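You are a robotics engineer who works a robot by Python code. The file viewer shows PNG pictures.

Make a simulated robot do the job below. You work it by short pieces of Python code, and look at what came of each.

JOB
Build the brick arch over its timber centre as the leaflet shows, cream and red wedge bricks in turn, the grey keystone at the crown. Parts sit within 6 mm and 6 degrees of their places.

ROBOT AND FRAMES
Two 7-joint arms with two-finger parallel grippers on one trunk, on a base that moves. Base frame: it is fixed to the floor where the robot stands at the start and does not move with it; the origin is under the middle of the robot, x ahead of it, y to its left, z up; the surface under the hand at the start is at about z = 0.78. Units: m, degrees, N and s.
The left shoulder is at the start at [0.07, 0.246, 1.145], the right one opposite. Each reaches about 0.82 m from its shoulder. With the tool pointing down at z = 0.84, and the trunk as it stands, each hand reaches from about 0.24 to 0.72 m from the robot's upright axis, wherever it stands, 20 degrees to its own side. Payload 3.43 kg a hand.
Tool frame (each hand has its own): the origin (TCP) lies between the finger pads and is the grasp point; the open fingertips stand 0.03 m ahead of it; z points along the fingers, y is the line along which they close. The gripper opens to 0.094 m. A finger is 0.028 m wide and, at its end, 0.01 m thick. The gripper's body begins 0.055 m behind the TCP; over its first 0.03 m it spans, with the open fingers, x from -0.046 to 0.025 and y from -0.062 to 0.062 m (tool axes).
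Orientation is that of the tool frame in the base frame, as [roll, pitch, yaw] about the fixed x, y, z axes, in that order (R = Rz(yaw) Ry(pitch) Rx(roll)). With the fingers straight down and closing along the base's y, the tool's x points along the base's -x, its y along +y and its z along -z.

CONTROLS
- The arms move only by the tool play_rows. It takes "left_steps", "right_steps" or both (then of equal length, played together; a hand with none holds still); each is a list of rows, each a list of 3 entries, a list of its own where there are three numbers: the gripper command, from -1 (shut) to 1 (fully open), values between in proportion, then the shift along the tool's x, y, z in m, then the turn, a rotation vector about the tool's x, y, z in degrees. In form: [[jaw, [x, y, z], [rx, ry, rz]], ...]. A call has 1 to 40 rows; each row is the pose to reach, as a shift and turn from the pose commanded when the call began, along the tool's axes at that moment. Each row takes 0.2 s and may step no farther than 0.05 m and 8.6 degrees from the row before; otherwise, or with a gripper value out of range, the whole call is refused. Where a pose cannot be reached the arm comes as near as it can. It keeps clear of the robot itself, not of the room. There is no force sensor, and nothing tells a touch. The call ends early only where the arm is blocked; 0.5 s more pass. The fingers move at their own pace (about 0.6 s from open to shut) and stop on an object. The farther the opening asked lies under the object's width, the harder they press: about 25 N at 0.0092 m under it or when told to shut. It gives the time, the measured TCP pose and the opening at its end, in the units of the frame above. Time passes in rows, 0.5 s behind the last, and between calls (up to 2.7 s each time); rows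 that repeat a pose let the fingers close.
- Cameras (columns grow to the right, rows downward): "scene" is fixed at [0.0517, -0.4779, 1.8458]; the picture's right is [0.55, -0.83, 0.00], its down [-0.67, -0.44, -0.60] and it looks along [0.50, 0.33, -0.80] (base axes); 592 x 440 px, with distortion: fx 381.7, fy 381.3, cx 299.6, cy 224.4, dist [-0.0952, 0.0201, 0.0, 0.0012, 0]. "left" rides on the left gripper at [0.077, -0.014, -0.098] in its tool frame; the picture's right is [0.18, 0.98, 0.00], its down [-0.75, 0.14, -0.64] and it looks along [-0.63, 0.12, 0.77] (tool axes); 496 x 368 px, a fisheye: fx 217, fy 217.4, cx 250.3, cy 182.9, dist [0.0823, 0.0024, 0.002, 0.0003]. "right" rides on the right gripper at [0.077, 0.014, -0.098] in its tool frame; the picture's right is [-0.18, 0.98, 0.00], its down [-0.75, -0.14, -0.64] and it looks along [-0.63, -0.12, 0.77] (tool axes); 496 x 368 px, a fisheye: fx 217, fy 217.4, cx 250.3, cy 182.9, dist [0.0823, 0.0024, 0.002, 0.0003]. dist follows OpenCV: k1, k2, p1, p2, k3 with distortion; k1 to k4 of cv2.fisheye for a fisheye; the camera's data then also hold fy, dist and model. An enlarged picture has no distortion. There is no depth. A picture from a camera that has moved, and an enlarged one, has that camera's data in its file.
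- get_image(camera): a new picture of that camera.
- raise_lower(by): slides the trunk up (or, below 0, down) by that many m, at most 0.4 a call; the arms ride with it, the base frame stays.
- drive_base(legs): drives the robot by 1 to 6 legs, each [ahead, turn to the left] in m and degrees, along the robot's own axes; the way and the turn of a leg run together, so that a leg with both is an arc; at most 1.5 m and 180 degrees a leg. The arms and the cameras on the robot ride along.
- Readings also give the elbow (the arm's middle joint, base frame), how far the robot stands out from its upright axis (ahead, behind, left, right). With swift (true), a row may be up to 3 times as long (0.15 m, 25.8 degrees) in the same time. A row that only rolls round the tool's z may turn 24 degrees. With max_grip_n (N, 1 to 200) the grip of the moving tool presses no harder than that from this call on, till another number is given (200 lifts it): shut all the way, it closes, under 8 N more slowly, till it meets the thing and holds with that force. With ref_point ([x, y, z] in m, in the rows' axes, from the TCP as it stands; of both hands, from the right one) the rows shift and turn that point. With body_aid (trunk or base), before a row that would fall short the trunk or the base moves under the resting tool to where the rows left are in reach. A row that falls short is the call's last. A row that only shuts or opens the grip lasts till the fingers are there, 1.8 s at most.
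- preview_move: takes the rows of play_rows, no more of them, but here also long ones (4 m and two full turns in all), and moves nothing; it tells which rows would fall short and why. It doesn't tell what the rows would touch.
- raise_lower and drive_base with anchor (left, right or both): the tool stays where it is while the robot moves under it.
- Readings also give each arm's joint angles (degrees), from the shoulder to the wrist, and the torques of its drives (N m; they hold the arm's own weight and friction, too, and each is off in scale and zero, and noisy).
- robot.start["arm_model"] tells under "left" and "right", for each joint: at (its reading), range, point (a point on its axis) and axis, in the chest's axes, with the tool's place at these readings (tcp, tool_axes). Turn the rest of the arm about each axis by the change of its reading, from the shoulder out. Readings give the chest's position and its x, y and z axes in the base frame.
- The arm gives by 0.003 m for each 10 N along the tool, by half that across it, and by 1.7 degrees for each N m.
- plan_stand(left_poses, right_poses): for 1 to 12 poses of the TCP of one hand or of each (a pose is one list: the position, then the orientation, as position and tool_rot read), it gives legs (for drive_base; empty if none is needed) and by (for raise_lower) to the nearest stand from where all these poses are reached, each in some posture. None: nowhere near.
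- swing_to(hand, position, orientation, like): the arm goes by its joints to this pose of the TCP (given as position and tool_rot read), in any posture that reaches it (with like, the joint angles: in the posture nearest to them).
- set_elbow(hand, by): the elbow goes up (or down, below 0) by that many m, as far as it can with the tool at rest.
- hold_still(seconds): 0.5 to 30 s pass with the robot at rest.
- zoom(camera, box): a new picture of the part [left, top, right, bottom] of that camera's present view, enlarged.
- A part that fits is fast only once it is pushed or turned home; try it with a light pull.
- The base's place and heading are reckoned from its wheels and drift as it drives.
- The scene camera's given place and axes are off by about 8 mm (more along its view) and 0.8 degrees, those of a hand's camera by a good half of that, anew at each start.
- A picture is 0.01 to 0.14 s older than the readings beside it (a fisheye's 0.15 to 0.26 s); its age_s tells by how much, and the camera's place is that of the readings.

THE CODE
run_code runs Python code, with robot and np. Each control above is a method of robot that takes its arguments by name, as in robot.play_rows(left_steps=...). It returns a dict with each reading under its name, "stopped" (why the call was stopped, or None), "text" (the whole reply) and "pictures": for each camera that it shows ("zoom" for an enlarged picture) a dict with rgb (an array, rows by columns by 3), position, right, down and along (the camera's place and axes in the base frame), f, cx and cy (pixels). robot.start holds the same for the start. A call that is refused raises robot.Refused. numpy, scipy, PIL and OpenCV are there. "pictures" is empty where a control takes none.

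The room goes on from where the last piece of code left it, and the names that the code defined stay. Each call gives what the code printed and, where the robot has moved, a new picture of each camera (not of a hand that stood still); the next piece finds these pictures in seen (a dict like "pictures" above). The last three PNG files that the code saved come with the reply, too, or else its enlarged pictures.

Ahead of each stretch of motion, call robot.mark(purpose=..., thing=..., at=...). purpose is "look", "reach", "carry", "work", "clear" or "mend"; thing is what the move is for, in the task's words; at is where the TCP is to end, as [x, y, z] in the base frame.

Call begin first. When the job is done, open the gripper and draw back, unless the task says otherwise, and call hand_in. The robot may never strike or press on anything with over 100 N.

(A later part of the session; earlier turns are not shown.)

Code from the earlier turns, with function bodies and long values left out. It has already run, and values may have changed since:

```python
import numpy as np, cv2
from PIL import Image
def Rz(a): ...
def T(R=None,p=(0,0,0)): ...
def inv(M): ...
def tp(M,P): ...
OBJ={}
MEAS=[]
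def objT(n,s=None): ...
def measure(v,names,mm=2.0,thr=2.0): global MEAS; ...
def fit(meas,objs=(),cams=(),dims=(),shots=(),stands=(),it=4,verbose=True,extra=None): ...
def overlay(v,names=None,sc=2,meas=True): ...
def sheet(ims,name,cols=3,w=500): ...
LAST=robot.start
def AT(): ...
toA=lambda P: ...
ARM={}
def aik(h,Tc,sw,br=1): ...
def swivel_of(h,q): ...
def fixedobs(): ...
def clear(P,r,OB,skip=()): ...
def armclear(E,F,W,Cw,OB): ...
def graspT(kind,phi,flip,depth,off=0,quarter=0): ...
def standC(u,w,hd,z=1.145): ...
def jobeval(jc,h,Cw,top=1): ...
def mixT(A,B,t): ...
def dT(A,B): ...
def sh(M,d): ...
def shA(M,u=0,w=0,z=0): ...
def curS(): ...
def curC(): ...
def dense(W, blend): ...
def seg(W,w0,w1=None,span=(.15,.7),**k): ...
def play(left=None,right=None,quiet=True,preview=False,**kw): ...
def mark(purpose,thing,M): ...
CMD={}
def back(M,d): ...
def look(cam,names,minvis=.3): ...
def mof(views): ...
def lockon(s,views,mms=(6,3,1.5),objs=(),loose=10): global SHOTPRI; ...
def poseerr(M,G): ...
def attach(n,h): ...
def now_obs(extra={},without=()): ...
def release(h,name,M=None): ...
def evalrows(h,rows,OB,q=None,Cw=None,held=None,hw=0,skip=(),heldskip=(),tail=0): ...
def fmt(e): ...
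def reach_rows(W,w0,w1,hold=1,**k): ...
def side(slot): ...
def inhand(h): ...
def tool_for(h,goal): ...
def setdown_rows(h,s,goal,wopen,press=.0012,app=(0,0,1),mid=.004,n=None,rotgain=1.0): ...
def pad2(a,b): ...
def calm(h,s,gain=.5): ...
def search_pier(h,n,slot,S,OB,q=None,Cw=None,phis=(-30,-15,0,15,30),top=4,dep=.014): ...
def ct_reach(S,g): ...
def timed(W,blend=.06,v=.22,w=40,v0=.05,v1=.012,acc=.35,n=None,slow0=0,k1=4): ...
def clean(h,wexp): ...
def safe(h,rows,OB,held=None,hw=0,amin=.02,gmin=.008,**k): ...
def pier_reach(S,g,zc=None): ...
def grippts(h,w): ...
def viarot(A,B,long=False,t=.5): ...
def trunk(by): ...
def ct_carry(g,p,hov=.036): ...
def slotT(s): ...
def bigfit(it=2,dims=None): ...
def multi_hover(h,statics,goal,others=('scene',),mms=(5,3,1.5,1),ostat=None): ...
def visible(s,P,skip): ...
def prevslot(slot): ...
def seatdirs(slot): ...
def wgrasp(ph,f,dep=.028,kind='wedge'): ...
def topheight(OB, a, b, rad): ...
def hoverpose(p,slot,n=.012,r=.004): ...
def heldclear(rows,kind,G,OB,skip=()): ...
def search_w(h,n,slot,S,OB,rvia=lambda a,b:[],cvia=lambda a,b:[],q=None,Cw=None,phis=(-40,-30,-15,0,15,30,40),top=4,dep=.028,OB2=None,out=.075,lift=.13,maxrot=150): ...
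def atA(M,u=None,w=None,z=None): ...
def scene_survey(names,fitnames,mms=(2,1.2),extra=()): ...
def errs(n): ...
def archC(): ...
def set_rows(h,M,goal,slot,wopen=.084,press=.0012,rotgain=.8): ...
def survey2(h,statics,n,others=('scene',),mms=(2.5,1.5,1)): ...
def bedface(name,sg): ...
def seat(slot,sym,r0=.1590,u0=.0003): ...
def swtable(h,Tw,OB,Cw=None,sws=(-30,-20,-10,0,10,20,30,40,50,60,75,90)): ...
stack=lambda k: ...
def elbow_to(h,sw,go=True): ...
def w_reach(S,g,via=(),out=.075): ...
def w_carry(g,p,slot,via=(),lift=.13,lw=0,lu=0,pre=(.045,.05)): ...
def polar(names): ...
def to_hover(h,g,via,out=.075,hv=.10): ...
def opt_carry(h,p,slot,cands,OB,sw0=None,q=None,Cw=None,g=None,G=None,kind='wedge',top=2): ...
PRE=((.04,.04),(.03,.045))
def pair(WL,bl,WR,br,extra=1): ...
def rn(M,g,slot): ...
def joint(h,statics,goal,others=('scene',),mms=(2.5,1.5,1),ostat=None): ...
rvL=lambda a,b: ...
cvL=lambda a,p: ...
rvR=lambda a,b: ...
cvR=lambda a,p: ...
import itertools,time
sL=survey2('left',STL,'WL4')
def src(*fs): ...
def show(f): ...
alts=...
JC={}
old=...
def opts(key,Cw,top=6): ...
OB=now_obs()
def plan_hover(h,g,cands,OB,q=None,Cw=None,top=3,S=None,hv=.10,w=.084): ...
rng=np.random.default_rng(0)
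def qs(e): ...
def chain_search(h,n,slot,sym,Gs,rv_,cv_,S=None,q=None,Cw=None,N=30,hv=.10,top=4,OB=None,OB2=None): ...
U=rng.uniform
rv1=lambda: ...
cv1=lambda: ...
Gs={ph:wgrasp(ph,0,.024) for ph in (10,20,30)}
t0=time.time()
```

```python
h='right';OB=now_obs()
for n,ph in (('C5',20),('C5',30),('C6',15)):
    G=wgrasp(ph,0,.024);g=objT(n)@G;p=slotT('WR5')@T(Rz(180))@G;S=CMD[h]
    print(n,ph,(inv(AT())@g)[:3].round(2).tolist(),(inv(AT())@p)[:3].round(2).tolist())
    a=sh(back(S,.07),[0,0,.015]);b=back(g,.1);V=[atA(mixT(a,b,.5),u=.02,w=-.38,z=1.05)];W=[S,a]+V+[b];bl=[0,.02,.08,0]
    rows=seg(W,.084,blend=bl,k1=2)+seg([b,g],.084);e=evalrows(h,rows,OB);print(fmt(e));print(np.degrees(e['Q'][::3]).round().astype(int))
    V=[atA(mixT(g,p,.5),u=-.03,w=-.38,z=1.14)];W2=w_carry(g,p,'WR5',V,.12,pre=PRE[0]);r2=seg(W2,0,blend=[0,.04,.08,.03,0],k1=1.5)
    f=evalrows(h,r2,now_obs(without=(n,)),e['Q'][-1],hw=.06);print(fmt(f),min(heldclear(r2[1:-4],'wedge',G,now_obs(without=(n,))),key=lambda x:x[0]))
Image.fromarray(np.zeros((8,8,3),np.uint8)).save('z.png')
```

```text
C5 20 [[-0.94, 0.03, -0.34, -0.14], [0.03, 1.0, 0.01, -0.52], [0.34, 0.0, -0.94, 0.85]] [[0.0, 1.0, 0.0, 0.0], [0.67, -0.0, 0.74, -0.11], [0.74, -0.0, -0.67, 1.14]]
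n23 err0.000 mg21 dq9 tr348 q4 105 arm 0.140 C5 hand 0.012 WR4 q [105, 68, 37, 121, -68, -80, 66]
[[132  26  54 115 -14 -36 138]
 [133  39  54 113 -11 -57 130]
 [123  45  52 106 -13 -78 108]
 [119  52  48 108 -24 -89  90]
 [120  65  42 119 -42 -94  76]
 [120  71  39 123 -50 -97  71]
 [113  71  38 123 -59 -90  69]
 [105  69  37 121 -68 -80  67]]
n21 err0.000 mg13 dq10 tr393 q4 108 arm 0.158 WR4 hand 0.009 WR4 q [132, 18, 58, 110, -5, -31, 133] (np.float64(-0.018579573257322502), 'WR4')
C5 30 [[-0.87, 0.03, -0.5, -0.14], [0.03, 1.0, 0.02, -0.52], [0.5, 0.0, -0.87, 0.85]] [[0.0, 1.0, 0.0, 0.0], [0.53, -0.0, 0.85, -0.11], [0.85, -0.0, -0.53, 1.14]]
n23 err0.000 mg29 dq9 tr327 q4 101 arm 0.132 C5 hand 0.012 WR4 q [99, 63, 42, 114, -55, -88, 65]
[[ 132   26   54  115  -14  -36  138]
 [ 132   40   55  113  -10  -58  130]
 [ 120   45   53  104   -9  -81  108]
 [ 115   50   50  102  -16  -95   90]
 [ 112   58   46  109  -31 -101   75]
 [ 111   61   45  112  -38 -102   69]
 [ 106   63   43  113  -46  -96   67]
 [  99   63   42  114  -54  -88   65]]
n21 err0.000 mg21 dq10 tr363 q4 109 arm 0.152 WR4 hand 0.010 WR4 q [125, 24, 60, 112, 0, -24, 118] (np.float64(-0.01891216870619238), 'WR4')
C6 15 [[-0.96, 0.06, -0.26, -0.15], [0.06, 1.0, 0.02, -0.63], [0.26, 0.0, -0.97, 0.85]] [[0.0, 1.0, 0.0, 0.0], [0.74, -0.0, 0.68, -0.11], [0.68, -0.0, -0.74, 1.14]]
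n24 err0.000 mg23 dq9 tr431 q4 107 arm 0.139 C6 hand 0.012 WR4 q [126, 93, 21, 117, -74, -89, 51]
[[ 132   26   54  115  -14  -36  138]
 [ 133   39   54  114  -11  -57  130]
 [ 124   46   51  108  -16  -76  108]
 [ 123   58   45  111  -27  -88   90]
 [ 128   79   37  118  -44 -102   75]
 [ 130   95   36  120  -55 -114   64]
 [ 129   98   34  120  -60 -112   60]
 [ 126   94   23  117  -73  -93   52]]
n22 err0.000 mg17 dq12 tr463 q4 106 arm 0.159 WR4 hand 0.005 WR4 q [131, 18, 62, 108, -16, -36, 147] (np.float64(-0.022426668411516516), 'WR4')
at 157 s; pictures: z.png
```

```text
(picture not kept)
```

```python
def cv1():
    t=U(.3,.6)
    return [(t,U(-.12,.02),U(-.44,-.34),U(1.08,1.2)),(U(t+.15,.95),U(-.06,.02),U(-.26,-.17),U(1.22,1.27))],U(.08,.14)
t0=time.time()
R5=chain_search('right','C5','WR5',2,Gs,rv1,cv1,N=40,top=3);print(time.time()-t0)
R6=chain_search('right','C6','WR5',2,Gs,rv1,cv1,N=40,top=3)
Image.fromarray(np.zeros((8,8,3),np.uint8)).save('z.png')
```

```text
C5 cost 1616 20 [[0.64, 0.03, -0.38, 1.09]] [[0.47, -0.09, -0.34, 1.12], [0.86, -0.0, -0.18, 1.26]] lift 0.10 later hand 0.041 C5 held 0.015 WR4
    sw 68 n24 err0.000 mg21 dq9 tr362 q4 102 arm 0.139 C5 hand 0.012 WR4 q [103, 69, 39, 121, -68, -81, 67]
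    sw 51 n21 err0.000 mg13 dq10 tr408 q4 106 arm 0.158 WR4 hand 0.017 WR4 q [130, 19, 60, 110, -10, -31, 137]
C5 cost 1631 20 [[0.31, 0.03, -0.36, 1.16]] [[0.48, -0.12, -0.42, 1.14], [0.83, -0.05, -0.2, 1.26]] lift 0.10 later hand 0.041 C5 held 0.018 WR4
    sw 68 n24 err0.000 mg21 dq11 tr362 q4 105 arm 0.139 C5 hand 0.012 WR4 q [103, 69, 39, 121, -68, -81, 67]
    sw 50 n22 err0.000 mg13 dq11 tr431 q4 108 arm 0.158 WR4 hand 0.017 WR4 q [131, 19, 60, 110, -9, -31, 136]
C5 cost 1632 10 [[0.48, 0.04, -0.36, 1.03]] [[0.59, -0.07, -0.36, 1.13], [0.91, 0.01, -0.18, 1.26]] lift 0.10 later hand 0.037 WR3 held 0.020 WR4
    sw 68 n24 err0.000 mg10 dq8 tr425 q4 104 arm 0.147 C5 hand 0.012 WR4 q [113, 73, 27, 128, -83, -72, 69]
    sw 41 n22 err0.000 mg7 dq11 tr449 q4 101 arm 0.161 WR4 hand 0.023 WR4 q [137, 12, 57, 106, -6, -39, 143]
16.635299682617188
C6 cost 1653 30 [[0.29, -0.01, -0.39, 1.02]] [[0.32, -0.05, -0.43, 1.11], [0.94, -0.0, -0.19, 1.27]] lift 0.09 later hand 0.038 C6 held 0.022 WR4
    sw 63 n25 err0.000 mg27 dq7 tr354 q4 104 arm 0.131 C6 hand 0.012 WR4 q [107, 76, 34, 106, -55, -94, 51]
    sw 55 n23 err0.000 mg28 dq11 tr426 q4 108 arm 0.152 WR4 hand 0.010 WR4 q [126, 23, 59, 112, 4, -24, 115]
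C6 cost 1683 20 [[0.28, 0.04, -0.34, 1.05]] [[0.57, -0.1, -0.38, 1.14], [0.81, -0.05, -0.2, 1.27]] lift 0.09 later hand 0.041 C6 held 0.020 WR4
    sw 70 n24 err0.000 mg29 dq8 tr407 q4 104 arm 0.138 C6 hand 0.012 WR4 q [116, 85, 29, 113, -68, -89, 51]
    sw 53 n23 err0.000 mg15 dq12 tr479 q4 108 arm 0.157 WR4 hand 0.017 WR4 q [129, 20, 61, 110, -13, -32, 140]
C6 cost 1757 20 [[0.42, 0.04, -0.4, 1.11]] [[0.58, 0.01, -0.38, 1.19], [0.79, -0.05, -0.23, 1.26]] lift 0.08 later hand 0.041 C6 held 0.015 WR4
    sw 70 n24 err0.000 mg29 dq10 tr406 q4 100 arm 0.137 C6 hand 0.012 WR4 q [112, 86, 32, 113, -68, -90, 51]
    sw 50 n24 err0.000 mg23 dq10 tr464 q4 106 arm 0.158 WR4 hand 0.017 WR4 q [130, 19, 60, 110, -9, -31, 136]
at 157 s; pictures: z.png
```

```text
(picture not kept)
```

```python
print(np.degrees(ARM['right']['lim']).round().T,np.degrees(ARM['left']['lim']).round().T)
Gs={ph:wgrasp(ph,0,.024) for ph in (18,22)}
rv1=lambda:[(U(.25,.5),U(-.02,.06),U(-.42,-.34),U(1.02,1.10))]
def cv1():
    t=U(.3,.55)
    return [(t,U(-.10,.0),U(-.44,-.37),U(1.1,1.18)),(U(.8,.95),U(-.03,.01),U(-.22,-.17),U(1.26,1.28))],U(.08,.11)
R6=chain_search('right','C6','WR5',2,Gs,rv1,cv1,N=40,top=3)
X=R6[0]
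S=CMD['left'];WLr=[S,sh(back(S,.07),[0,0,.01]),shA(back(S,.10),z=.02,w=.02)]
n_=len(timed(X['W'],blend=X['bl'],k1=2)[0])
rb=seg(X['W'],.084,blend=X['bl'],k1=2);ra=seg(WLr,.084,blend=.02,v1=.03);ra=ra+[ra[-1]]*(len(rb)-len(ra))
ra=ra+ra[-1:];rb=rb+rb[-1:]
OB=now_obs()
print(fmt(evalrows('left',ra,OB)));print(fmt(evalrows('right',rb,OB)))
print([np.round(toA(m[:3,3]),3).tolist() for m,w in rb])
r=play(left=ra,right=rb,preview=True)
Image.fromarray(np.zeros((8,8,3),np.uint8)).save('z.png')
```

```text
[[ -66.  -23. -147.    2. -164. -164. -172.]
 [ 170.  147.  147.  144.  164.  164.  172.]] [[ -66.  -23. -147.    2. -164. -164. -172.]
 [ 170.  147.  147.  144.  164.  164.  172.]]
C6 cost 1579 18 [[0.44, 0.01, -0.41, 1.05]] [[0.39, -0.05, -0.4, 1.14], [0.89, -0.03, -0.19, 1.27]] lift 0.08 later hand 0.041 C6 held 0.023 C5
    sw 71 n24 err0.000 mg27 dq8 tr406 q4 109 arm 0.139 C6 hand 0.012 WR4 q [120, 88, 25, 115, -70, -88, 51]
    sw 48 n23 err0.000 mg19 dq11 tr464 q4 107 arm 0.158 WR4 hand 0.018 WR4 q [133, 17, 58, 109, -7, -32, 136]
C6 cost 1584 18 [[0.26, 0.02, -0.4, 1.09]] [[0.52, -0.04, -0.42, 1.14], [0.86, 0.01, -0.17, 1.27]] lift 0.09 later hand 0.041 C6 held 0.025 WR4
    sw 71 n25 err0.000 mg27 dq8 tr402 q4 108 arm 0.139 C6 hand 0.012 WR4 q [120, 88, 25, 115, -70, -88, 51]
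    sw 48 n23 err0.000 mg21 dq12 tr465 q4 103 arm 0.158 WR4 hand 0.018 WR4 q [132, 18, 59, 109, -8, -32, 137]
C6 cost 1587 22 [[0.39, -0.01, -0.4, 1.1]] [[0.46, -0.07, -0.43, 1.16], [0.88, -0.0, -0.18, 1.26]] lift 0.08 later hand 0.040 C6 held 0.022 WR4
    sw 68 n24 err0.000 mg28 dq8 tr374 q4 111 arm 0.136 C6 hand 0.012 WR4 q [113, 83, 31, 112, -65, -90, 51]
    sw 52 n23 err0.000 mg22 dq11 tr454 q4 107 arm 0.157 WR4 hand 0.015 WR4 q [129, 20, 60, 110, -8, -30, 133]
n19 err0.000 mg9 dq6 tr73 q4 99 arm 0.145 WL4 hand 0.012 WL4 q [161, 9, -52, 99, 72, -115, -108]
n19 err0.000 mg27 dq8 tr328 q4 109 arm 0.221 C6 hand 0.012 WR4 q [128, 92, 36, 117, -54, -114, 61]
[[-0.001, -0.167, 1.127], [-0.001, -0.183, 1.15], [-0.0, -0.213, 1.174], [0.001, -0.249, 1.152], [0.002, -0.284, 1.13], [0.003, -0.32, 1.107], [0.003, -0.356, 1.084], [-0.001, -0.392, 1.063], [-0.01, -0.428, 1.043], [-0.025, -0.463, 1.026], [-0.044, -0.497, 1.01], [-0.063, -0.531, 0.994], [-0.081, -0.564, 0.979], [-0.095, -0.59, 0.967], [-0.105, -0.608, 0.959], [-0.112, -0.62, 0.953], [-0.115, -0.626, 0.951], [-0.116, -0.628, 0.949], [-0.116, -0.628, 0.949]]
every row is in reach
at 157 s; pictures: scene, z.png
```

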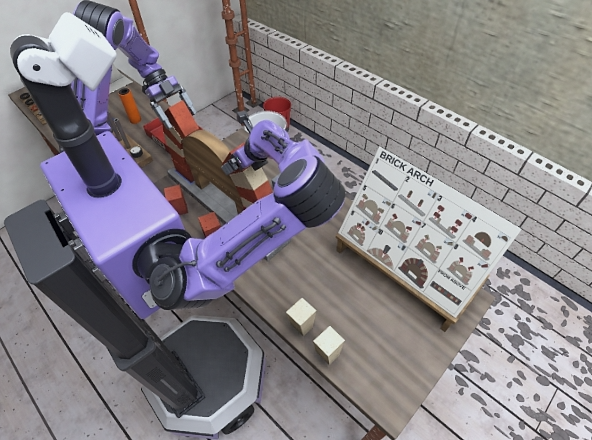

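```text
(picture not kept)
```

```python
def rowclear(h,rows,OB,w=None):
    out=[]
    for M,ww in rows:
        P,r_=grippts(h,ww if w is None else w);out.append(int(1000*clear(tp(M,P),r_,OB)[0]))
    return out
cl_=rowclear('right',rb,OB);print(cl_,rowclear('left',ra,OB))
if min(cl_[2:])>=20:
    mark('reach','cream wedge brick',X['g'])
    r=play(left=ra,right=rb)
    s,vs=look('right',['C6','C5'],.2)
    for mm in (5,2.5,1.5):
        for v in vs: measure(v,[v['for']],mm)
        old={n:objT(n).copy() for n in('C5','C6')} if mm==5 else old
        fit([m for m in MEAS if m['o'] in('C5','C6')],objs=['C5','C6'],shots=[s['id']],verbose=mm==1.5)
    for n in old: print(n,poseerr(objT(n),old[n]))
    print(s['e']*[1000,1000,1000,57.3,57.3,57.3])
    sheet([overlay(v) for v in vs],'z.png',2,420)
```

```text
[11, 13, 30, 34, 44, 56, 73, 96, 121, 120, 102, 88, 69, 56, 48, 43, 41, 41, 41] [11, 12, 25, 52, 67, 75, 75, 75, 75, 75, 75, 75, 75, 75, 75, 75, 75, 75, 75]
left t 161.6 at [-0.0006  0.2372  1.2138] off mm [-0.5 -0.6  0.2] deg [ 0.18  0.01 -0.17] w 0.0845 q [ 159.    7.  -54.   99.   76. -118. -109.] sw -14 chest z 1.2305
right t 161.6 at [-0.1175 -0.628   0.95  ] off mm [-1.   0.4  0.8] deg [ 0.18 -0.21  0.1 ] w 0.0846 q [ 131.   93.   33.  118.  -54. -113.   61.] sw 84 chest z 1.2305
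n 1010 median mm 0.139 inl 0.92
C5 (array([ 0.02, -0.01,  0.  ]), array([0.  , 0.  , 0.08]))
C6 (array([ 0.04, -0.01,  0.  ]), array([0.  , 0.  , 0.01]))
[-0.6017 -0.2821 -0.2172  0.0743  0.0022  0.0171]
at 162 s; pictures: scene, right, left, z.png
```

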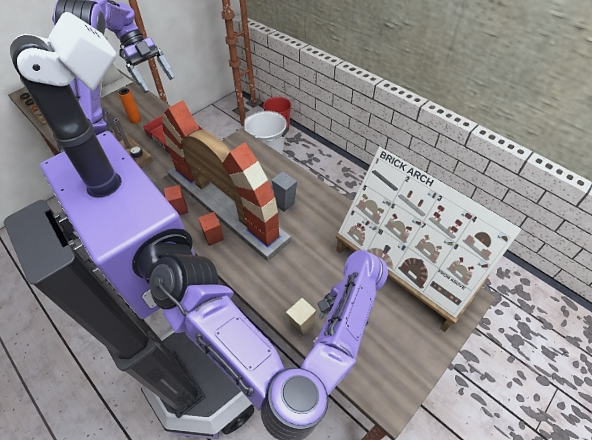

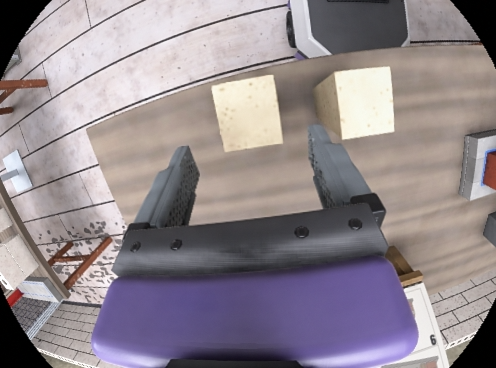

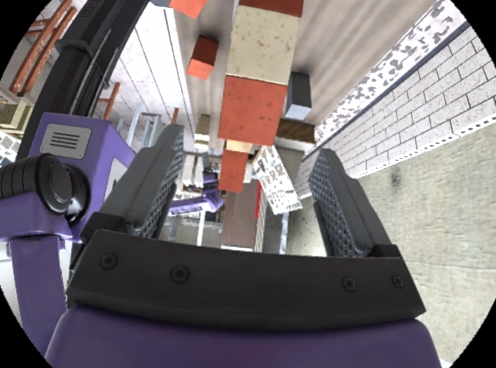

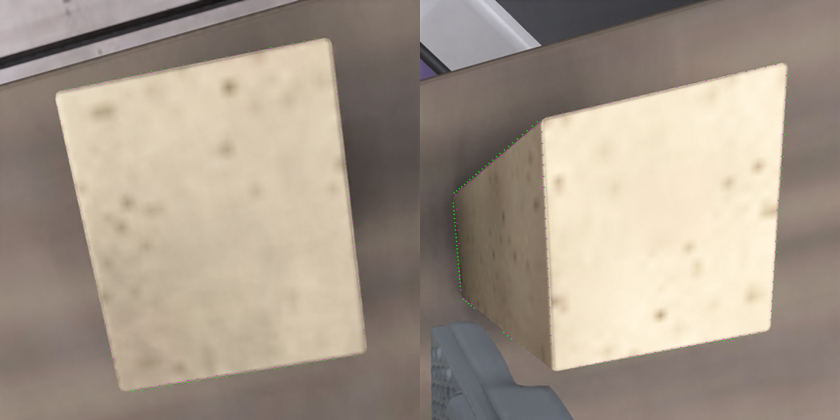

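```python
ARCH=['WL4','WR4','WL3','WR3','WL2','WR2','WL1','WR1','PL2','PR2','CTp']
s2,v2=look('left',['WL4','WL3','WL2','WL1','WR4','R1','R2','K','CTp'],.15);lockon(s2,v2,mms=(4,2,1.5),loose=2)
ss,vs=look('scene',['WL4','WR4'],.12)
for mm in (2,1.2):
    for v in vs+v2: measure(v,[v['for']],mm)
    fit([m for m in MEAS if m['o'] in ('WL4','WR4')]+mof([v for v in v2 if v['for'] not in('WL4','WR4')]),objs=['WL4','WR4'],shots=[s2['id']],verbose=mm==1.2)
polar(['WL3','WR3','WL4','WR4'])
G6=X['G'];g=objT('C6')@G6
a2=reach_rows([CMD['right'],g],.084,.084,v1=.008,k1=1.)
OB=now_obs();print(fmt(evalrows('right',a2[:-1],OB)),rowclear('right',a2[:-1],OB))
r=play(right=a2,preview=True)
sheet([overlay(v) for v in vs+v2[:2]],'z.png',2,420)
```

```text
n 589 median mm 0.144 inl 0.94
left e [ 1.1361 -1.1251 -0.2856 -0.0411 -0.118   0.0137]
n 1075 median mm 0.113 inl 0.97
WL3: radial -0.17 toward-crown -0.10 u -0.69 mm | angle [-0.24 -0.37 -0.18] | gap to centre 0.46
WR3: radial +0.35 toward-crown +0.19 u +0.15 mm | angle [-0.22 -0.42 -0.  ] | gap to centre 0.42
WL4: radial -0.02 toward-crown +0.42 u -0.04 mm | angle [-1.11 -0.08 -0.35] | gap to centre 0.50
WR4: radial +0.53 toward-crown -0.13 u -0.32 mm | angle [-0.09 -0.18  0.04] | gap to centre 0.59
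n9 err0.000 mg27 dq5 tr69 q4 115 arm 0.139 C6 hand 0.012 C6 q [122, 87, 23, 115, -70, -87, 51] [26, 14, 12, 11, 11, 11, 11, 11, 11]
every row is in reach
at 162 s; pictures: scene, z.png
```

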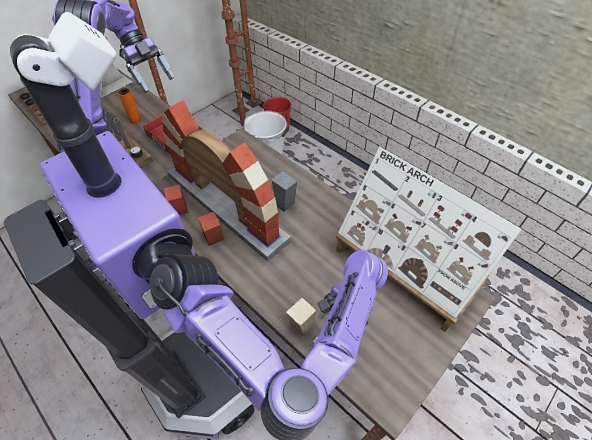

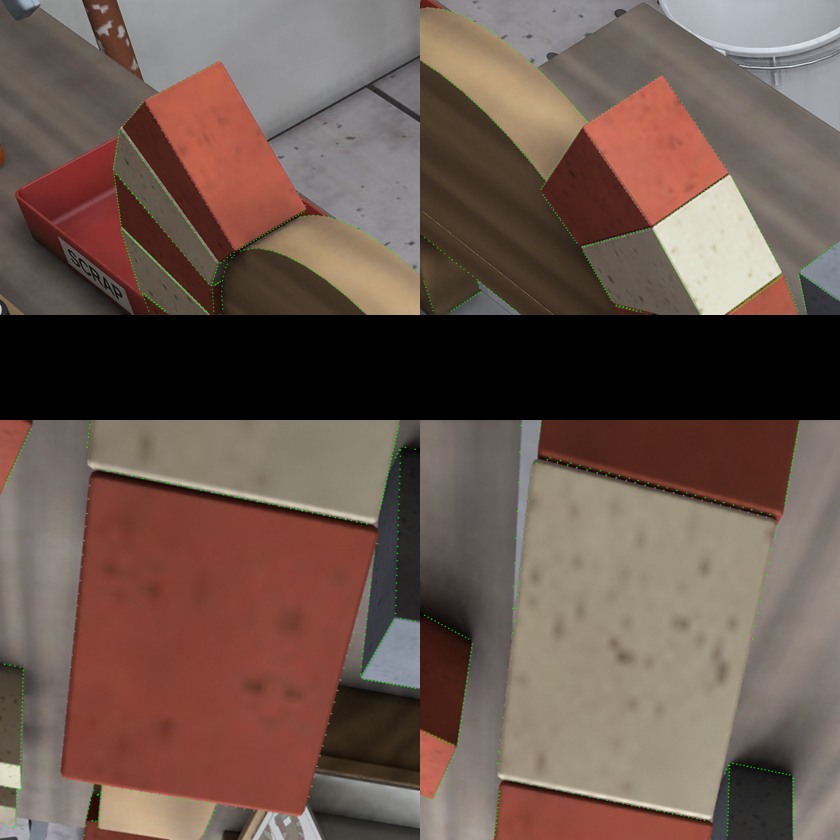

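```python
z1=robot.zoom(camera='scene',box=[150,95,225,151])['pictures']['zoom']['rgb']
im=Image.fromarray(z1);print(im.size)
im=im.resize((1184,880),Image.BICUBIC);a=np.asarray(im).astype(float)/255;Image.fromarray((255*a**.7).astype(np.uint8)).save('z.png')
```

```text
(592, 444)
at 162 s; pictures: z.png
```

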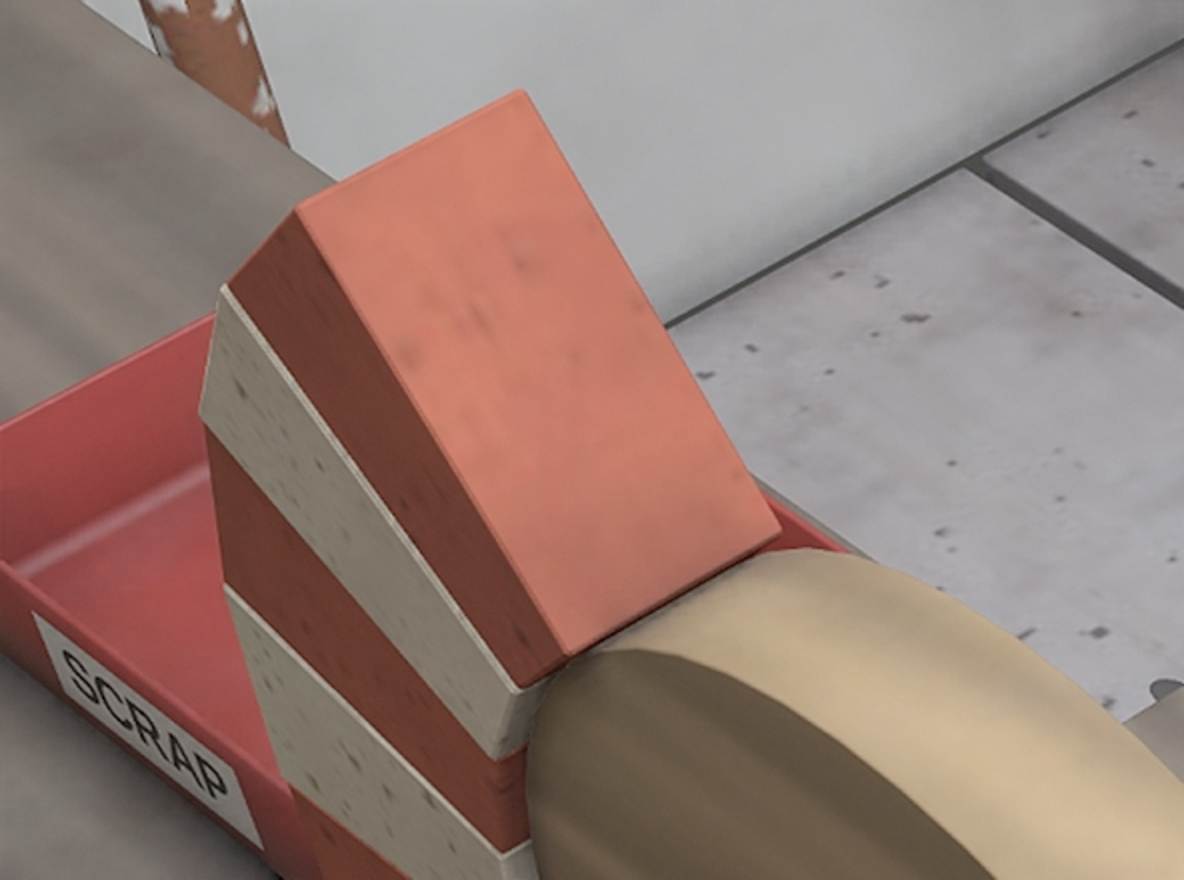

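```python
mark('reach','cream wedge brick',g)
r=play(right=a2)
print(clean('right',.0604))
if clean('right',.0604):
    attach('C6','right')
    OB=now_obs();gR=seat('WR5',2);pr=tool_for('right',gR)
    cr=[([(t,u,w,z),(t2,u2,w2,z2)],lift,PRE[0]) for t,u,w,z in((.39,-.05,-.40,1.14),(.5,-.04,-.42,1.15),(.45,-.03,-.40,1.17)) for t2,u2,w2,z2 in((.88,-.01,-.18,1.27),(.8,-.01,-.22,1.265)) for lift in (.09,.11)]
    WR_,br_=opt_carry('right',pr,'WR5',cr,OB)
    rb=seg(WR_,0,blend=br_,k1=1.5);rb=rb+rb[-1:]
    print([int(1000*c[0]) for c in heldclear(rb,'wedge',inv(inhand('right')),OB)])
    r=play(right=rb,preview=True)
Image.fromarray(np.zeros((8,8,3),np.uint8)).save('z.png')
```

```text
right t 164.5 at [-0.1474 -0.6265  0.8553] off mm [-0.2 -0.1  1.2] deg [ 0.27 -0.22  0.06] w 0.0604 q [122.  87.  23. 115. -70. -88.  50.] sw 71 chest z 1.2305
True
WR5 seat vs nominal (array([ 0.3 , -0.68,  0.42]), array([-0.09, -0.  , -0.  ]))
right ([(0.5, -0.04, -0.42, 1.15), (0.88, -0.01, -0.18, 1.27)], 0.09, (0.04, 0.04)) held 0.024 WR4 sw 47 n23 err0.000 mg21 dq12 tr466 q4 106 arm 0.160 WR4 hand 0.019 WR4 q [133, 17, 58, 109, -6, -32, 136]
right ([(0.39, -0.05, -0.4, 1.14), (0.88, -0.01, -0.18, 1.27)], 0.09, (0.04, 0.04)) held 0.025 WR4 sw 47 n23 err0.000 mg19 dq12 tr468 q4 106 arm 0.160 WR4 hand 0.019 WR4 q [133, 17, 58, 109, -5, -32, 135]
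[16, 46, 45, 28, 51, 78, 106, 213, 215, 219, 105, 84, 63, 50, 38, 28, 23, 35, 37, 27, 15, 9, 6, 6]
every row is in reach
at 165 s; pictures: scene, right, z.png
```

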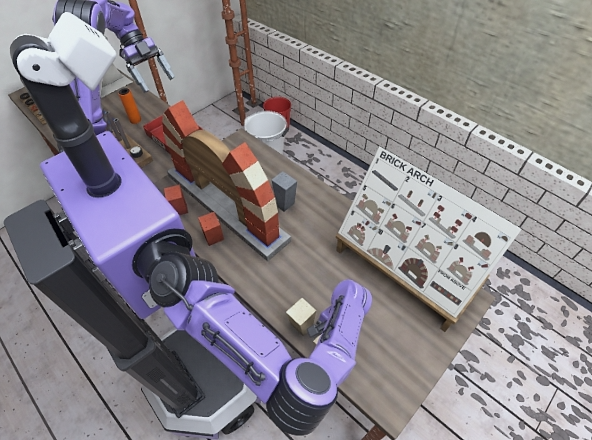

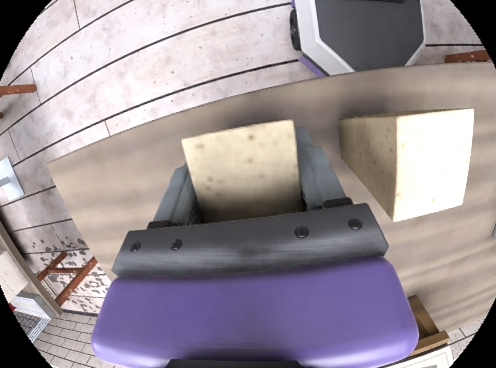

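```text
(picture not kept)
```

```python
WR_,br_=opt_carry('right',pr,'WR5',[([(.48,-.04,-.42,1.16),(.86,-.01,-.19,1.282)],.11,PRE[0])],OB)
rb=seg(WR_,0,blend=br_,k1=1.5);rb=seg(WR_,0,blend=br_,k1=1.5,n=len(rb)+1);rb=rb+rb[-1:]
hc=[int(1000*c[0]) for c in heldclear(rb,'wedge',inv(inhand('right')),OB)];print(hc)
if min(hc[2:-6])>=25:
    mark('carry','cream wedge brick',pr)
    r=play(right=rb)
    STR=['WR4','WR3','PL','CTp','K','R2','R1','WL4'];STL=['WL4','WL3','WL2','WR4','R1','R2','K','CTp']
    MR,sR=joint('right',STR,gR,others=('scene','left'),ostat=STL)
    sheet([overlay(v) for v in sR['hv']],'z.png',2,420)
```

```text
right ([(0.48, -0.04, -0.42, 1.16), (0.86, -0.01, -0.19, 1.282)], 0.11, (0.04, 0.04)) held 0.027 WR4 sw 48 n24 err0.000 mg20 dq13 tr488 q4 106 arm 0.160 WR4 hand 0.019 WR4 q [132, 17, 59, 109, -8, -33, 137]
[14, 41, 52, 42, 49, 73, 97, 220, 220, 221, 224, 233, 94, 75, 64, 54, 44, 25, 29, 38, 35, 24, 14, 8, 6, 6]
right t 170.1 at [ 0.0017 -0.103   1.1554] off mm [ 1.4  0.8 -0.9] deg [-0.18  0.07 -0.05] w 0.0604 q [131.  18.  60. 109. -12. -33. 140.] sw 50 chest z 1.229
n 335 median mm 0.079 inl 0.99
right e [ 1.0569  0.2259 -0.6583 -0.0141 -0.2016 -0.0363]
n 536 median mm 0.096 inl 0.95
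left e [ 1.208  -0.036   1.0643  0.0138 -0.0687  0.0077]
n 1105 median mm 0.111 inl 0.94
err (array([1.15, 7.52, 9.41]), array([-0.07, -0.02, -0.05])) sd [0.18 0.12 0.12 0.09 0.14 0.14] vs inhand (array([-0.15,  0.32, -0.56]), array([0.16, 0.  , 0.07])) [('r', 36), ('r', 44), ('s', 38), ('l', 116)] e [-0.7  0.1 -1.  -0.   0.   0. ]
at 170 s; pictures: scene, right, z.png
```

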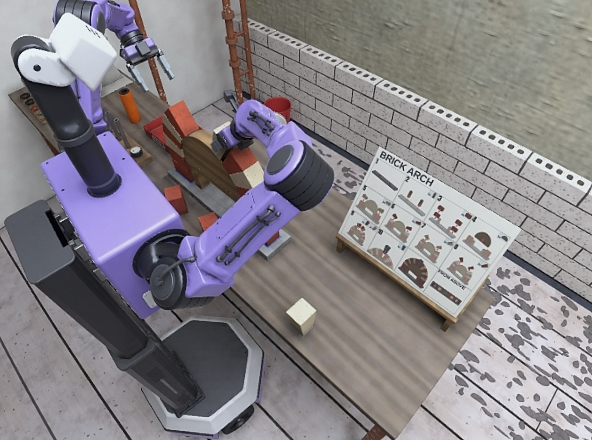

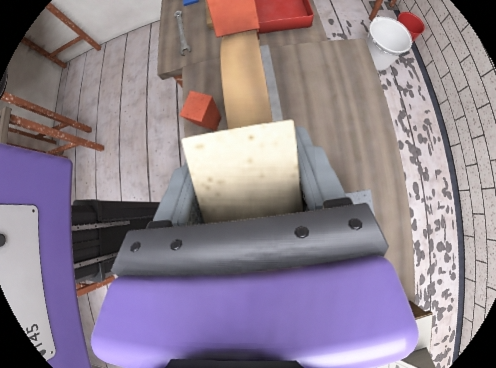

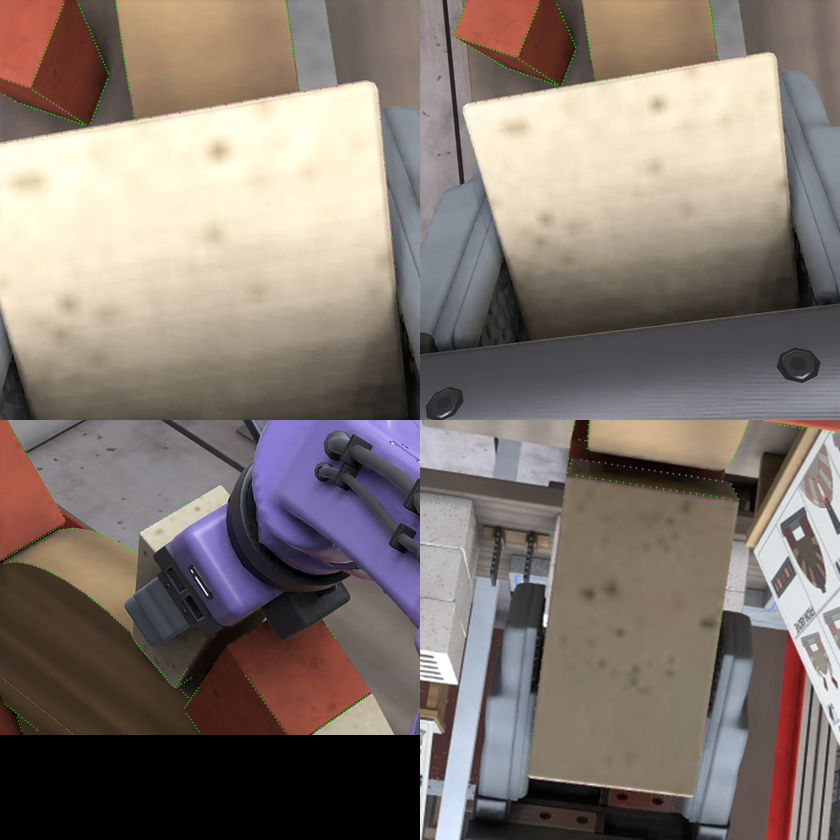

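```python
rb=set_rows('right',MR,gR,'WR5',rotgain=.6)
r=play(right=rb)
release('right','WR5',gR)
sR=survey2('right',STR,'WR5',others=('scene','left'))
polar(['WR3','WR4','WR5'])
sheet([overlay(v) for v in sR['hv']],'z.png',2,420)
```

```text
right t 171.5 at [ 0.001  -0.1122  1.1475] off mm [1.9 0.2 1.3] deg [-0.12 -0.01 -0.15] w 0.0845 q [130.  19.  59. 110. -12. -32. 139.] sw 50 chest z 1.2292
n 358 median mm 0.093 inl 0.97
right e [ 1.6072 -0.1691 -0.656   0.067  -0.2202 -0.0843]
n 387 median mm 0.088 inl 1.00
left e [ 1.2176 -0.9032 -0.033   0.0072 -0.1187  0.0033]
n 893 median mm 0.099 inl 0.98
WR5 err (array([0.1 , 0.27, 0.73]), array([ 0.54, -0.14, -0.02])) vs aim [-0.99 -0.2  -0.17  0.13  0.63  0.05] [('right', 28), ('scene', 30), ('left', 90)]
WR3: radial +0.35 toward-crown +0.19 u +0.15 mm | angle [-0.22 -0.42 -0.  ] | gap to centre 0.42
WR4: radial +0.53 toward-crown -0.13 u -0.32 mm | angle [-0.09 -0.18  0.04] | gap to centre 0.59
WR5: radial +0.51 toward-crown +0.11 u -0.01 mm | angle [ 0.54 -0.14 -0.02] | gap to centre 0.58
at 172 s; pictures: scene, right, z.png
```

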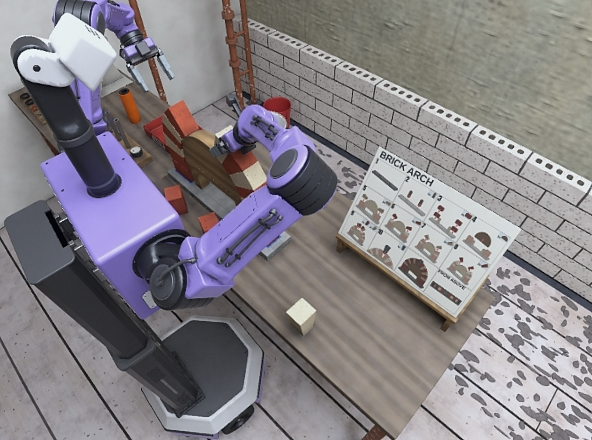

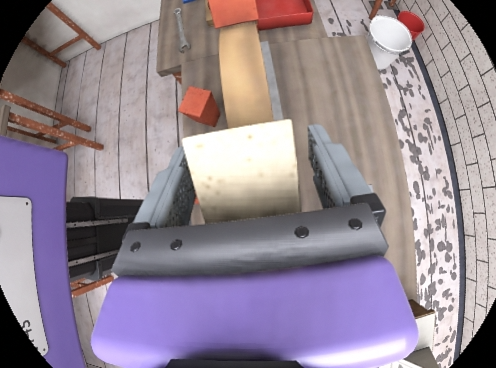

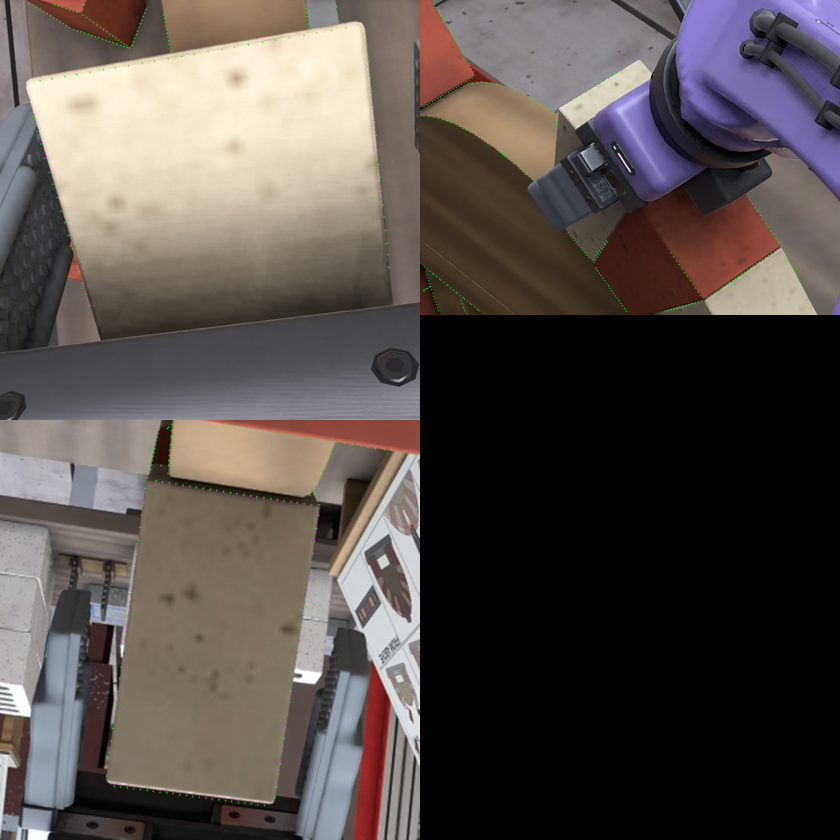

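```python
OB=now_obs()
def posetab(h,Tw,Cw,sws=(10,20,30,40,50,60,75)):
    Q,mg,E,F,W,d=aik(h,inv(Cw)@Tw,np.radians(sws));ac=armclear(E,F,W,Cw,OB)
    for s_,q,m,a in zip(sws,Q,mg,ac): print('    sw',s_,np.degrees(q).round().astype(int).tolist() if np.abs(q).max()<7 else np.round(q).astype(int).tolist(),'mg %d ac %.3f'%(m,a))
for hd in (15,22,32,42):
    for ph in (40,50):
        p=slotT('WL5')@T(Rz(180))@wgrasp(ph,0,.024)
        P,r_=grippts('right',.084);print(hd,ph,(inv(AT())@p)[:3,2].round(2),'cl %.3f %s'%clear(tp(p,P),r_,OB));posetab('right',p,standC(-.405,-.179,hd,1.229),(20,35,50))
Image.fromarray(np.zeros((8,8,3),np.uint8)).save('z.png')
```

```text
15 40 [ 0.    0.21 -0.98] cl 0.014 WL4
    sw 20 [139, -19, 49, 69, 3, -70, 178] mg -5 ac 0.157
    sw 35 [131, -13, 58, 69, -12, -74, -173] mg 0 ac 0.150
    sw 50 [123, -9, 69, 69, -25, -80, -164] mg 8 ac 0.137
15 50 [ 0.    0.38 -0.93] cl 0.014 WL4
    sw 20 [142, -14, 48, 79, 3, -53, 169] mg 3 ac 0.140
    sw 35 [134, -7, 58, 79, -16, -57, -179] mg -6 ac 0.136
    sw 50 [124, -3, 68, 79, -31, -64, -168] mg 3 ac 0.127
22 40 [ 0.    0.21 -0.98] cl 0.014 WL4
    sw 20 [142, -11, 45, 79, 1, -65, 179] mg -7 ac 0.162
    sw 35 [134, -5, 55, 79, -15, -70, -170] mg 2 ac 0.154
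    sw 50 [125, 0, 66, 79, -28, -77, -160] mg 12 ac 0.142
22 50 [ 0.    0.38 -0.93] cl 0.014 WL4
    sw 20 [145, -7, 44, 88, 0, -49, 170] mg 1 ac 0.142
    sw 35 [136, 1, 54, 88, -19, -54, -175] mg -3 ac 0.137
    sw 50 [127, 6, 65, 88, -34, -62, -164] mg 8 ac 0.130
32 40 [ 0.    0.21 -0.98] cl 0.014 WL4
    sw 20 [147, -1, 40, 92, -2, -60, -178] mg -6 ac 0.166
    sw 35 [139, 7, 50, 92, -18, -66, -166] mg 6 ac 0.159
    sw 50 [130, 14, 61, 92, -31, -74, -154] mg 17 ac 0.148
32 50 [ 0.    0.38 -0.93] cl 0.014 WL4
    sw 20 [151, 3, 38, 100, -3, -44, 173] mg -1 ac 0.145
    sw 35 [142, 12, 48, 100, -24, -50, -170] mg 1 ac 0.140
    sw 50 [132, 19, 59, 100, -39, -59, -157] mg 14 ac 0.134
42 40 [ 0.    0.21 -0.98] cl 0.014 WL4
    sw 20 [154, 8, 32, 103, -5, -56, -176] mg -4 ac 0.169
    sw 35 [146, 18, 42, 103, -21, -62, -162] mg 9 ac 0.164
    sw 50 [137, 26, 54, 103, -33, -72, -150] mg 22 ac 0.152
42 50 [ 0.    0.38 -0.93] cl 0.014 WL4
    sw 20 [158, 11, 29, 111, -6, -40, 175] mg -3 ac 0.147
    sw 35 [150, 22, 39, 111, -27, -47, -166] mg 5 ac 0.142
    sw 50 [140, 31, 51, 111, -42, -57, -152] mg 19 ac 0.135
at 172 s; pictures: z.png
```

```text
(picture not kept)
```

```python
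def rollpath(S,b,vias,roll,n,out=.075,nret=3,w=.084):
    # rows from S to b, with 'roll' degrees about the tool's z spread over the way
    b0=b@T(Rz(-roll));a=sh(back(S,out),[0,0,.015])
    V=[atA(mixT(a,b0,t_),u=u_,w=w_,z=z_) for t_,u_,w_,z_ in vias]
    r0=[sh(back(S,out*f),[0,0,.015*f*f]) for f in (.12,.42,.8)]
    P,U_=dense([r0[-1],a]+V+[b0],[0,.02]+[.08]*len(V)+[0]);d=np.r_[0,np.cumsum([dT(P[i],P[i+1])[0]+dT(P[i],P[i+1])[1]*.002+1e-9 for i in range(len(P)-1)])]
    def prof(n,a0,a1,v0=0.):
        v=np.ones(n);v[:a0]=v0+(1-v0)*(np.arange(a0)+.7)/(a0+.4);v[n-a1:]=((np.arange(a1)+.5)/(a1+.3))[::-1];return np.cumsum(v)/v.sum()
    fr=prof(n,2,2);v=np.ones(n);v[:3]=[1.7,1.4,1.15];v[n-6:]=[.9,.75,.6,.42,.25,.1];fp=np.cumsum(v)/v.sum()
    rows=[(M,w) for M in r0]
    for f1,f2 in zip(fp,fr):
        x=np.interp(f1*d[-1],d,np.arange(len(P)));i=min(int(x),len(P)-2);rows.append((mixT(P[i],P[i+1],x-i)@T(Rz(roll*f2)),w))
    return rows
S=CMD['right'];OB=now_obs();OB2=now_obs(without=('C5',))
for ph in (40,45):
    G5=wgrasp(ph,1,.024);g=objT('C5')@G5;b=back(g,.10)
    for roll in (-270,):
      for vias in ([(.25,.0,-.27,1.21),(.6,.0,-.42,1.08)],[(.25,.02,-.28,1.2),(.6,.03,-.42,1.05)],[(.3,-.02,-.29,1.2),(.6,-.04,-.43,1.08)]):
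        print(ph,'lean turn',dT(S,b@T(Rz(-roll)))[1].round(1))
        rows=rollpath(S,b,vias,roll,36);st=[dT(x[0],y[0]) for x,y in zip([(S,0)]+rows,rows)];print('  step',np.max(st,0).round(3))
        e=evalrows('right',rows+seg([b,g],.084),OB);print('  sw %.0f'%np.degrees(swivel_of('right',e['Q'][-1])),fmt(e));print('  ',rowclear('right',rows,OB))
Image.fromarray(np.zeros((8,8,3),np.uint8)).save('z.png')
```

```text
40 lean turn 59.4
  step [0.034 7.782]
  sw 86 n45 err0.000 mg28 dq7 tr592 q4 100 arm 0.112 C5 hand 0.011 WR5 q [55, 65, 92, 105, -47, -121, -101]
   [11, 11, 16, 35, 46, 55, 62, 67, 71, 74, 77, 78, 79, 81, 84, 88, 92, 97, 102, 109, 118, 129, 141, 147, 145, 144, 141, 137, 123, 111, 98, 85, 72, 60, 51, 44, 40, 38, 37]
40 lean turn 59.4
  step [0.034 7.775]
  sw 87 n45 err0.000 mg27 dq7 tr598 q4 97 arm 0.112 C5 hand 0.011 WR5 q [55, 65, 93, 105, -47, -121, -101]
   [11, 11, 16, 36, 47, 55, 61, 66, 70, 72, 74, 75, 75, 77, 78, 80, 83, 86, 91, 99, 108, 118, 117, 114, 113, 114, 114, 113, 113, 104, 93, 81, 70, 59, 50, 44, 40, 38, 37]
40 lean turn 59.4
  step [0.034 7.773]
  sw 84 n45 err0.000 mg30 dq8 tr589 q4 100 arm 0.113 C5 hand 0.011 WR5 q [59, 65, 87, 105, -46, -118, -102]
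   [11, 11, 16, 34, 43, 51, 57, 63, 68, 72, 76, 79, 81, 84, 88, 93, 98, 104, 110, 119, 129, 142, 153, 165, 163, 152, 142, 131, 120, 109, 98, 85, 72, 60, 50, 43, 40, 38, 37]
45 lean turn 62.6
  step [0.034 7.762]
  sw 90 n45 err0.000 mg19 dq7 tr607 q4 93 arm 0.107 C5 hand 0.011 WR5 q [50, 62, 98, 101, -40, -130, -96]
   [11, 11, 16, 35, 46, 55, 61, 66, 71, 74, 76, 77, 78, 81, 84, 88, 93, 98, 103, 110, 120, 131, 142, 141, 140, 139, 134, 129, 123, 111, 98, 84, 71, 59, 50, 44, 40, 38, 37]
45 lean turn 62.6
  step [0.034 7.753]
  sw 90 n45 err0.000 mg19 dq7 tr607 q4 93 arm 0.107 C5 hand 0.011 WR5 q [50, 62, 99, 101, -40, -131, -95]
   [11, 11, 16, 36, 47, 55, 60, 66, 70, 72, 74, 75, 75, 77, 78, 80, 83, 87, 92, 99, 109, 114, 111, 110, 111, 110, 107, 104, 101, 100, 94, 82, 70, 59, 50, 44, 40, 38, 37]
45 lean turn 62.6
  step [0.034 7.752]
  sw 87 n45 err0.000 mg22 dq7 tr604 q4 93 arm 0.108 C5 hand 0.011 WR5 q [55, 62, 93, 101, -40, -127, -98]
   [11, 11, 16, 34, 43, 51, 57, 62, 67, 72, 75, 78, 81, 84, 89, 93, 98, 104, 112, 120, 131, 143, 155, 166, 158, 148, 138, 127, 116, 105, 95, 84, 70, 58, 49, 43, 40, 38, 37]
at 172 s; pictures: z.png
```

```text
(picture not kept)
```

```python
pr_=robot.get_image(camera='right')['pictures']['right']
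print({k:v for k,v in pr_.items() if k!='rgb'})
import cv2
def fish_ray(p,px):
    K=np.array([[217,0,250.3],[0,217.4,182.9],[0,0,1.]]);D=np.array([0.0823,0.0024,0.002,0.0003])
    x=(px[0]-250.3)/217;y=(px[1]-182.9)/217.4;rd=np.hypot(x,y);th=rd
    for _ in range(20): th=rd/(1+D[0]*th**2+D[1]*th**4+D[2]*th**6+D[3]*th**8)
    v=np.array([np.sin(th)*x/rd,np.sin(th)*y/rd,np.cos(th)]);d=np.array(p['right'])*v[0]+np.array(p['down'])*v[1]+np.array(p['along'])*v[2]
    S_=curS();return toA(tp(S_,p['position'])),AT()[:3,:3].T@S_[:3,:3]@d
for px in ((100,148),(85,130),(105,48),(85,42),(20,100),(0,135)):
    o,d=fish_ray(pr_,px);print(px,'floor',(o-d*o[2]/d[2]).round(2),'dir',d.round(2))
print('left elbow',toA(tp(curS(),LAST['left_elbow'])).round(3),[ (k,v) for k,v in LAST.items() if 'stand' in k or 'out' in k])
print([k for k in fixedobs()] if isinstance(fixedobs(),dict) else [o[0] if isinstance(o,tuple) else o.get('name') for o in fixedobs()])
Image.fromarray(pr_['rgb']).resize((992,736),Image.BICUBIC).save('z.png')
```

```text
{'position': array([0.6557, 0.1217, 1.2707]), 'right': array([ 0.9449, -0.3006, -0.1296]), 'down': array([-0.3129, -0.9456, -0.0883]), 'along': array([-0.0959,  0.124 , -0.9876]), 'f': 217.0, 'cx': 250.3, 'cy': 182.9, 'fy': 217.4, 'dist': array([0.0823, 0.0024, 0.002 , 0.0003]), 'model': 'fisheye', 'age_s': 0.209}
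(100, 148) floor [-1.26  0.44  0.  ] dir [-0.67  0.3  -0.67]
(85, 130) floor [-1.44  0.64  0.  ] dir [-0.7   0.37 -0.61]
(105, 48) floor [-1.31  1.43  0.  ] dir [-0.55  0.65 -0.53]
(85, 42) floor [-1.61  1.66  0.  ] dir [-0.6   0.66 -0.46]
(20, 100) floor [-2.72  1.37  0.  ] dir [-0.81  0.45 -0.38]
(0, 135) floor [-3.17  1.05  0.  ] dir [-0.88  0.33 -0.35]
left elbow [-0.185  0.106  1.487] [("right joints allow a turn about the tool's z of", [80.0, -360.0]), ('stands out', [0.472, 0.272, 0.631, 0.387])]
['table', 'table2', 'tray', 'rods', 'gauge', 'leaflet']
at 172 s; pictures: z.png
```

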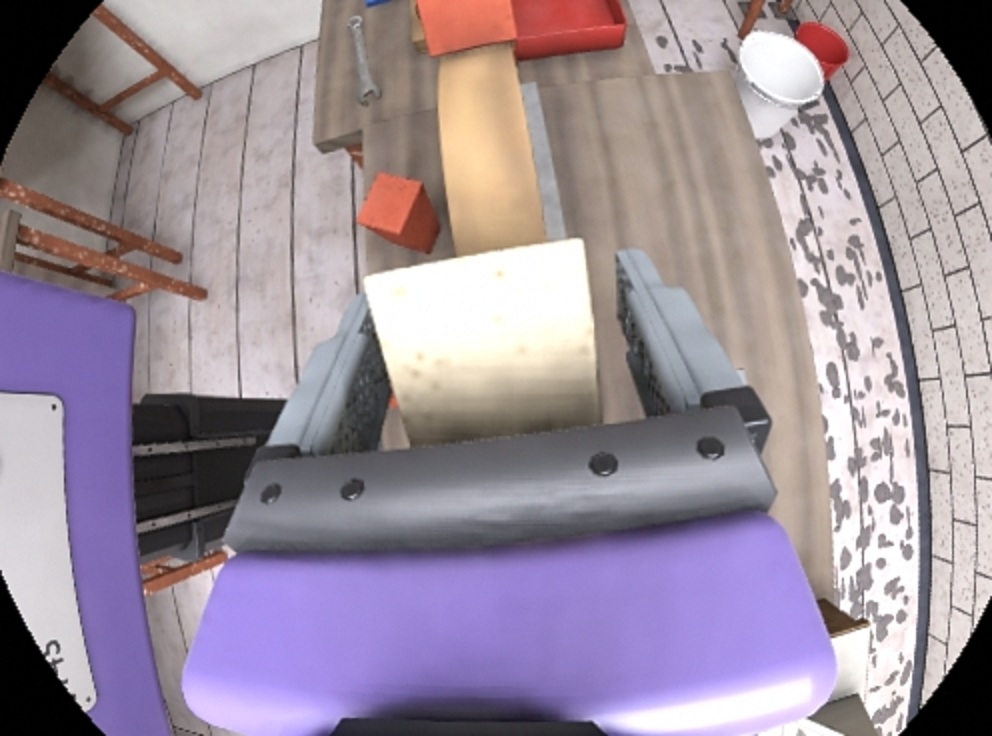

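```python
def turnD(deg):
    C0=curC();return C0@T(Rz(deg))@inv(C0)
vias=[(.3,-.02,-.29,1.2),(.6,-.04,-.43,1.08)]
for ph in (38,44):
    G5=wgrasp(ph,1,.024);g=objT('C5')@G5;b=back(g,.10);p=slotT('WL5')@T(Rz(180))@G5
    rows=rollpath(S,b,vias,-270,36);e=evalrows('right',rows+seg([b,g],.084),OB)
    for tn in (25,32):
        D=turnD(tn);Cw=D@curC();p0=inv(D)@p
        m=atA(mixT(g,p0,.55),u=-.13,w=-.50,z=1.22)
        r1=seg([g,shA(g,z=.10),m],0,blend=.06,v1=.03);e1=evalrows('right',r1,OB2,e['Q'][-1],hw=.06)
        m2=D@m;print(ph,tn,'after turn at',toA(m2[:3,3]).round(2),'lift: sw %.0f'%np.degrees(swivel_of('right',e1['Q'][-1])),fmt(e1))
        rad,nr=seatdirs('WL5');W=[m2,atA(mixT(m2,p,.5),u=0,w=-.16,z=1.31),atA(mixT(m2,p,.9),u=0,w=.02,z=1.29),sh(p,rad*.05+nr*.035),hoverpose(p,'WL5')]
        r2=seg(W,0,blend=[0,.08,.06,.03,0],k1=1.5);e2=evalrows('right',r2,OB2,e1['Q'][-1],Cw,hw=.06)
        print('      carry: sw %.0f'%np.degrees(swivel_of('right',e2['Q'][-1])),fmt(e2),[int(1000*c[0]) for c in heldclear(r2,'wedge',G5,OB2)])
Image.fromarray(np.zeros((8,8,3),np.uint8)).save('z.png')
```

```text
38 25 after turn at [-0.02 -0.35  1.22] lift: sw 100 n13 err0.000 mg16 dq11 tr288 q4 109 arm 0.184 leaflet hand 0.059 table q [111, 84, 98, 124, 15, -148, -6]
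      carry: sw 75 n18 err0.000 mg19 dq8 tr315 q4 71 arm 0.115 WR5 hand 0.015 WL4 q [109, 0, 87, 74, -41, -98, 33] [125, 112, 94, 83, 72, 62, 48, 40, 50, 64, 87, 73, 53, 34, 24, 15, 8, 5]
38 32 after turn at [-0.   -0.31  1.22] lift: sw 100 n13 err0.000 mg17 dq11 tr288 q4 109 arm 0.184 leaflet hand 0.060 table q [111, 85, 99, 124, 14, -147, -4]
      carry: sw 79 n17 err0.000 mg20 dq8 tr297 q4 80 arm 0.108 WR5 hand 0.015 WL4 q [108, 11, 88, 84, -44, -100, 40] [87, 77, 72, 65, 58, 46, 40, 50, 64, 88, 72, 52, 34, 24, 15, 8, 5]
44 25 after turn at [-0.02 -0.35  1.22] lift: sw 100 n13 err0.000 mg18 dq10 tr266 q4 104 arm 0.165 leaflet hand 0.060 table q [107, 85, 101, 122, 17, -146, -9]
      carry: sw 78 n18 err0.000 mg21 dq8 tr320 q4 77 arm 0.112 WR5 hand 0.014 WL4 q [108, 5, 88, 80, -47, -91, 32] [125, 112, 94, 83, 71, 61, 47, 39, 50, 64, 87, 73, 52, 34, 24, 15, 8, 5]
44 32 after turn at [-0.   -0.31  1.22] lift: sw 100 n13 err0.000 mg20 dq10 tr264 q4 104 arm 0.165 leaflet hand 0.061 table q [106, 86, 102, 122, 15, -144, -7]
      carry: sw 82 n17 err0.000 mg22 dq8 tr303 q4 86 arm 0.106 WR5 hand 0.014 WL4 q [106, 15, 90, 89, -50, -94, 39] [87, 77, 71, 64, 58, 46, 40, 50, 64, 88, 72, 52, 34, 24, 15, 8, 5]
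at 172 s; pictures: z.png
```

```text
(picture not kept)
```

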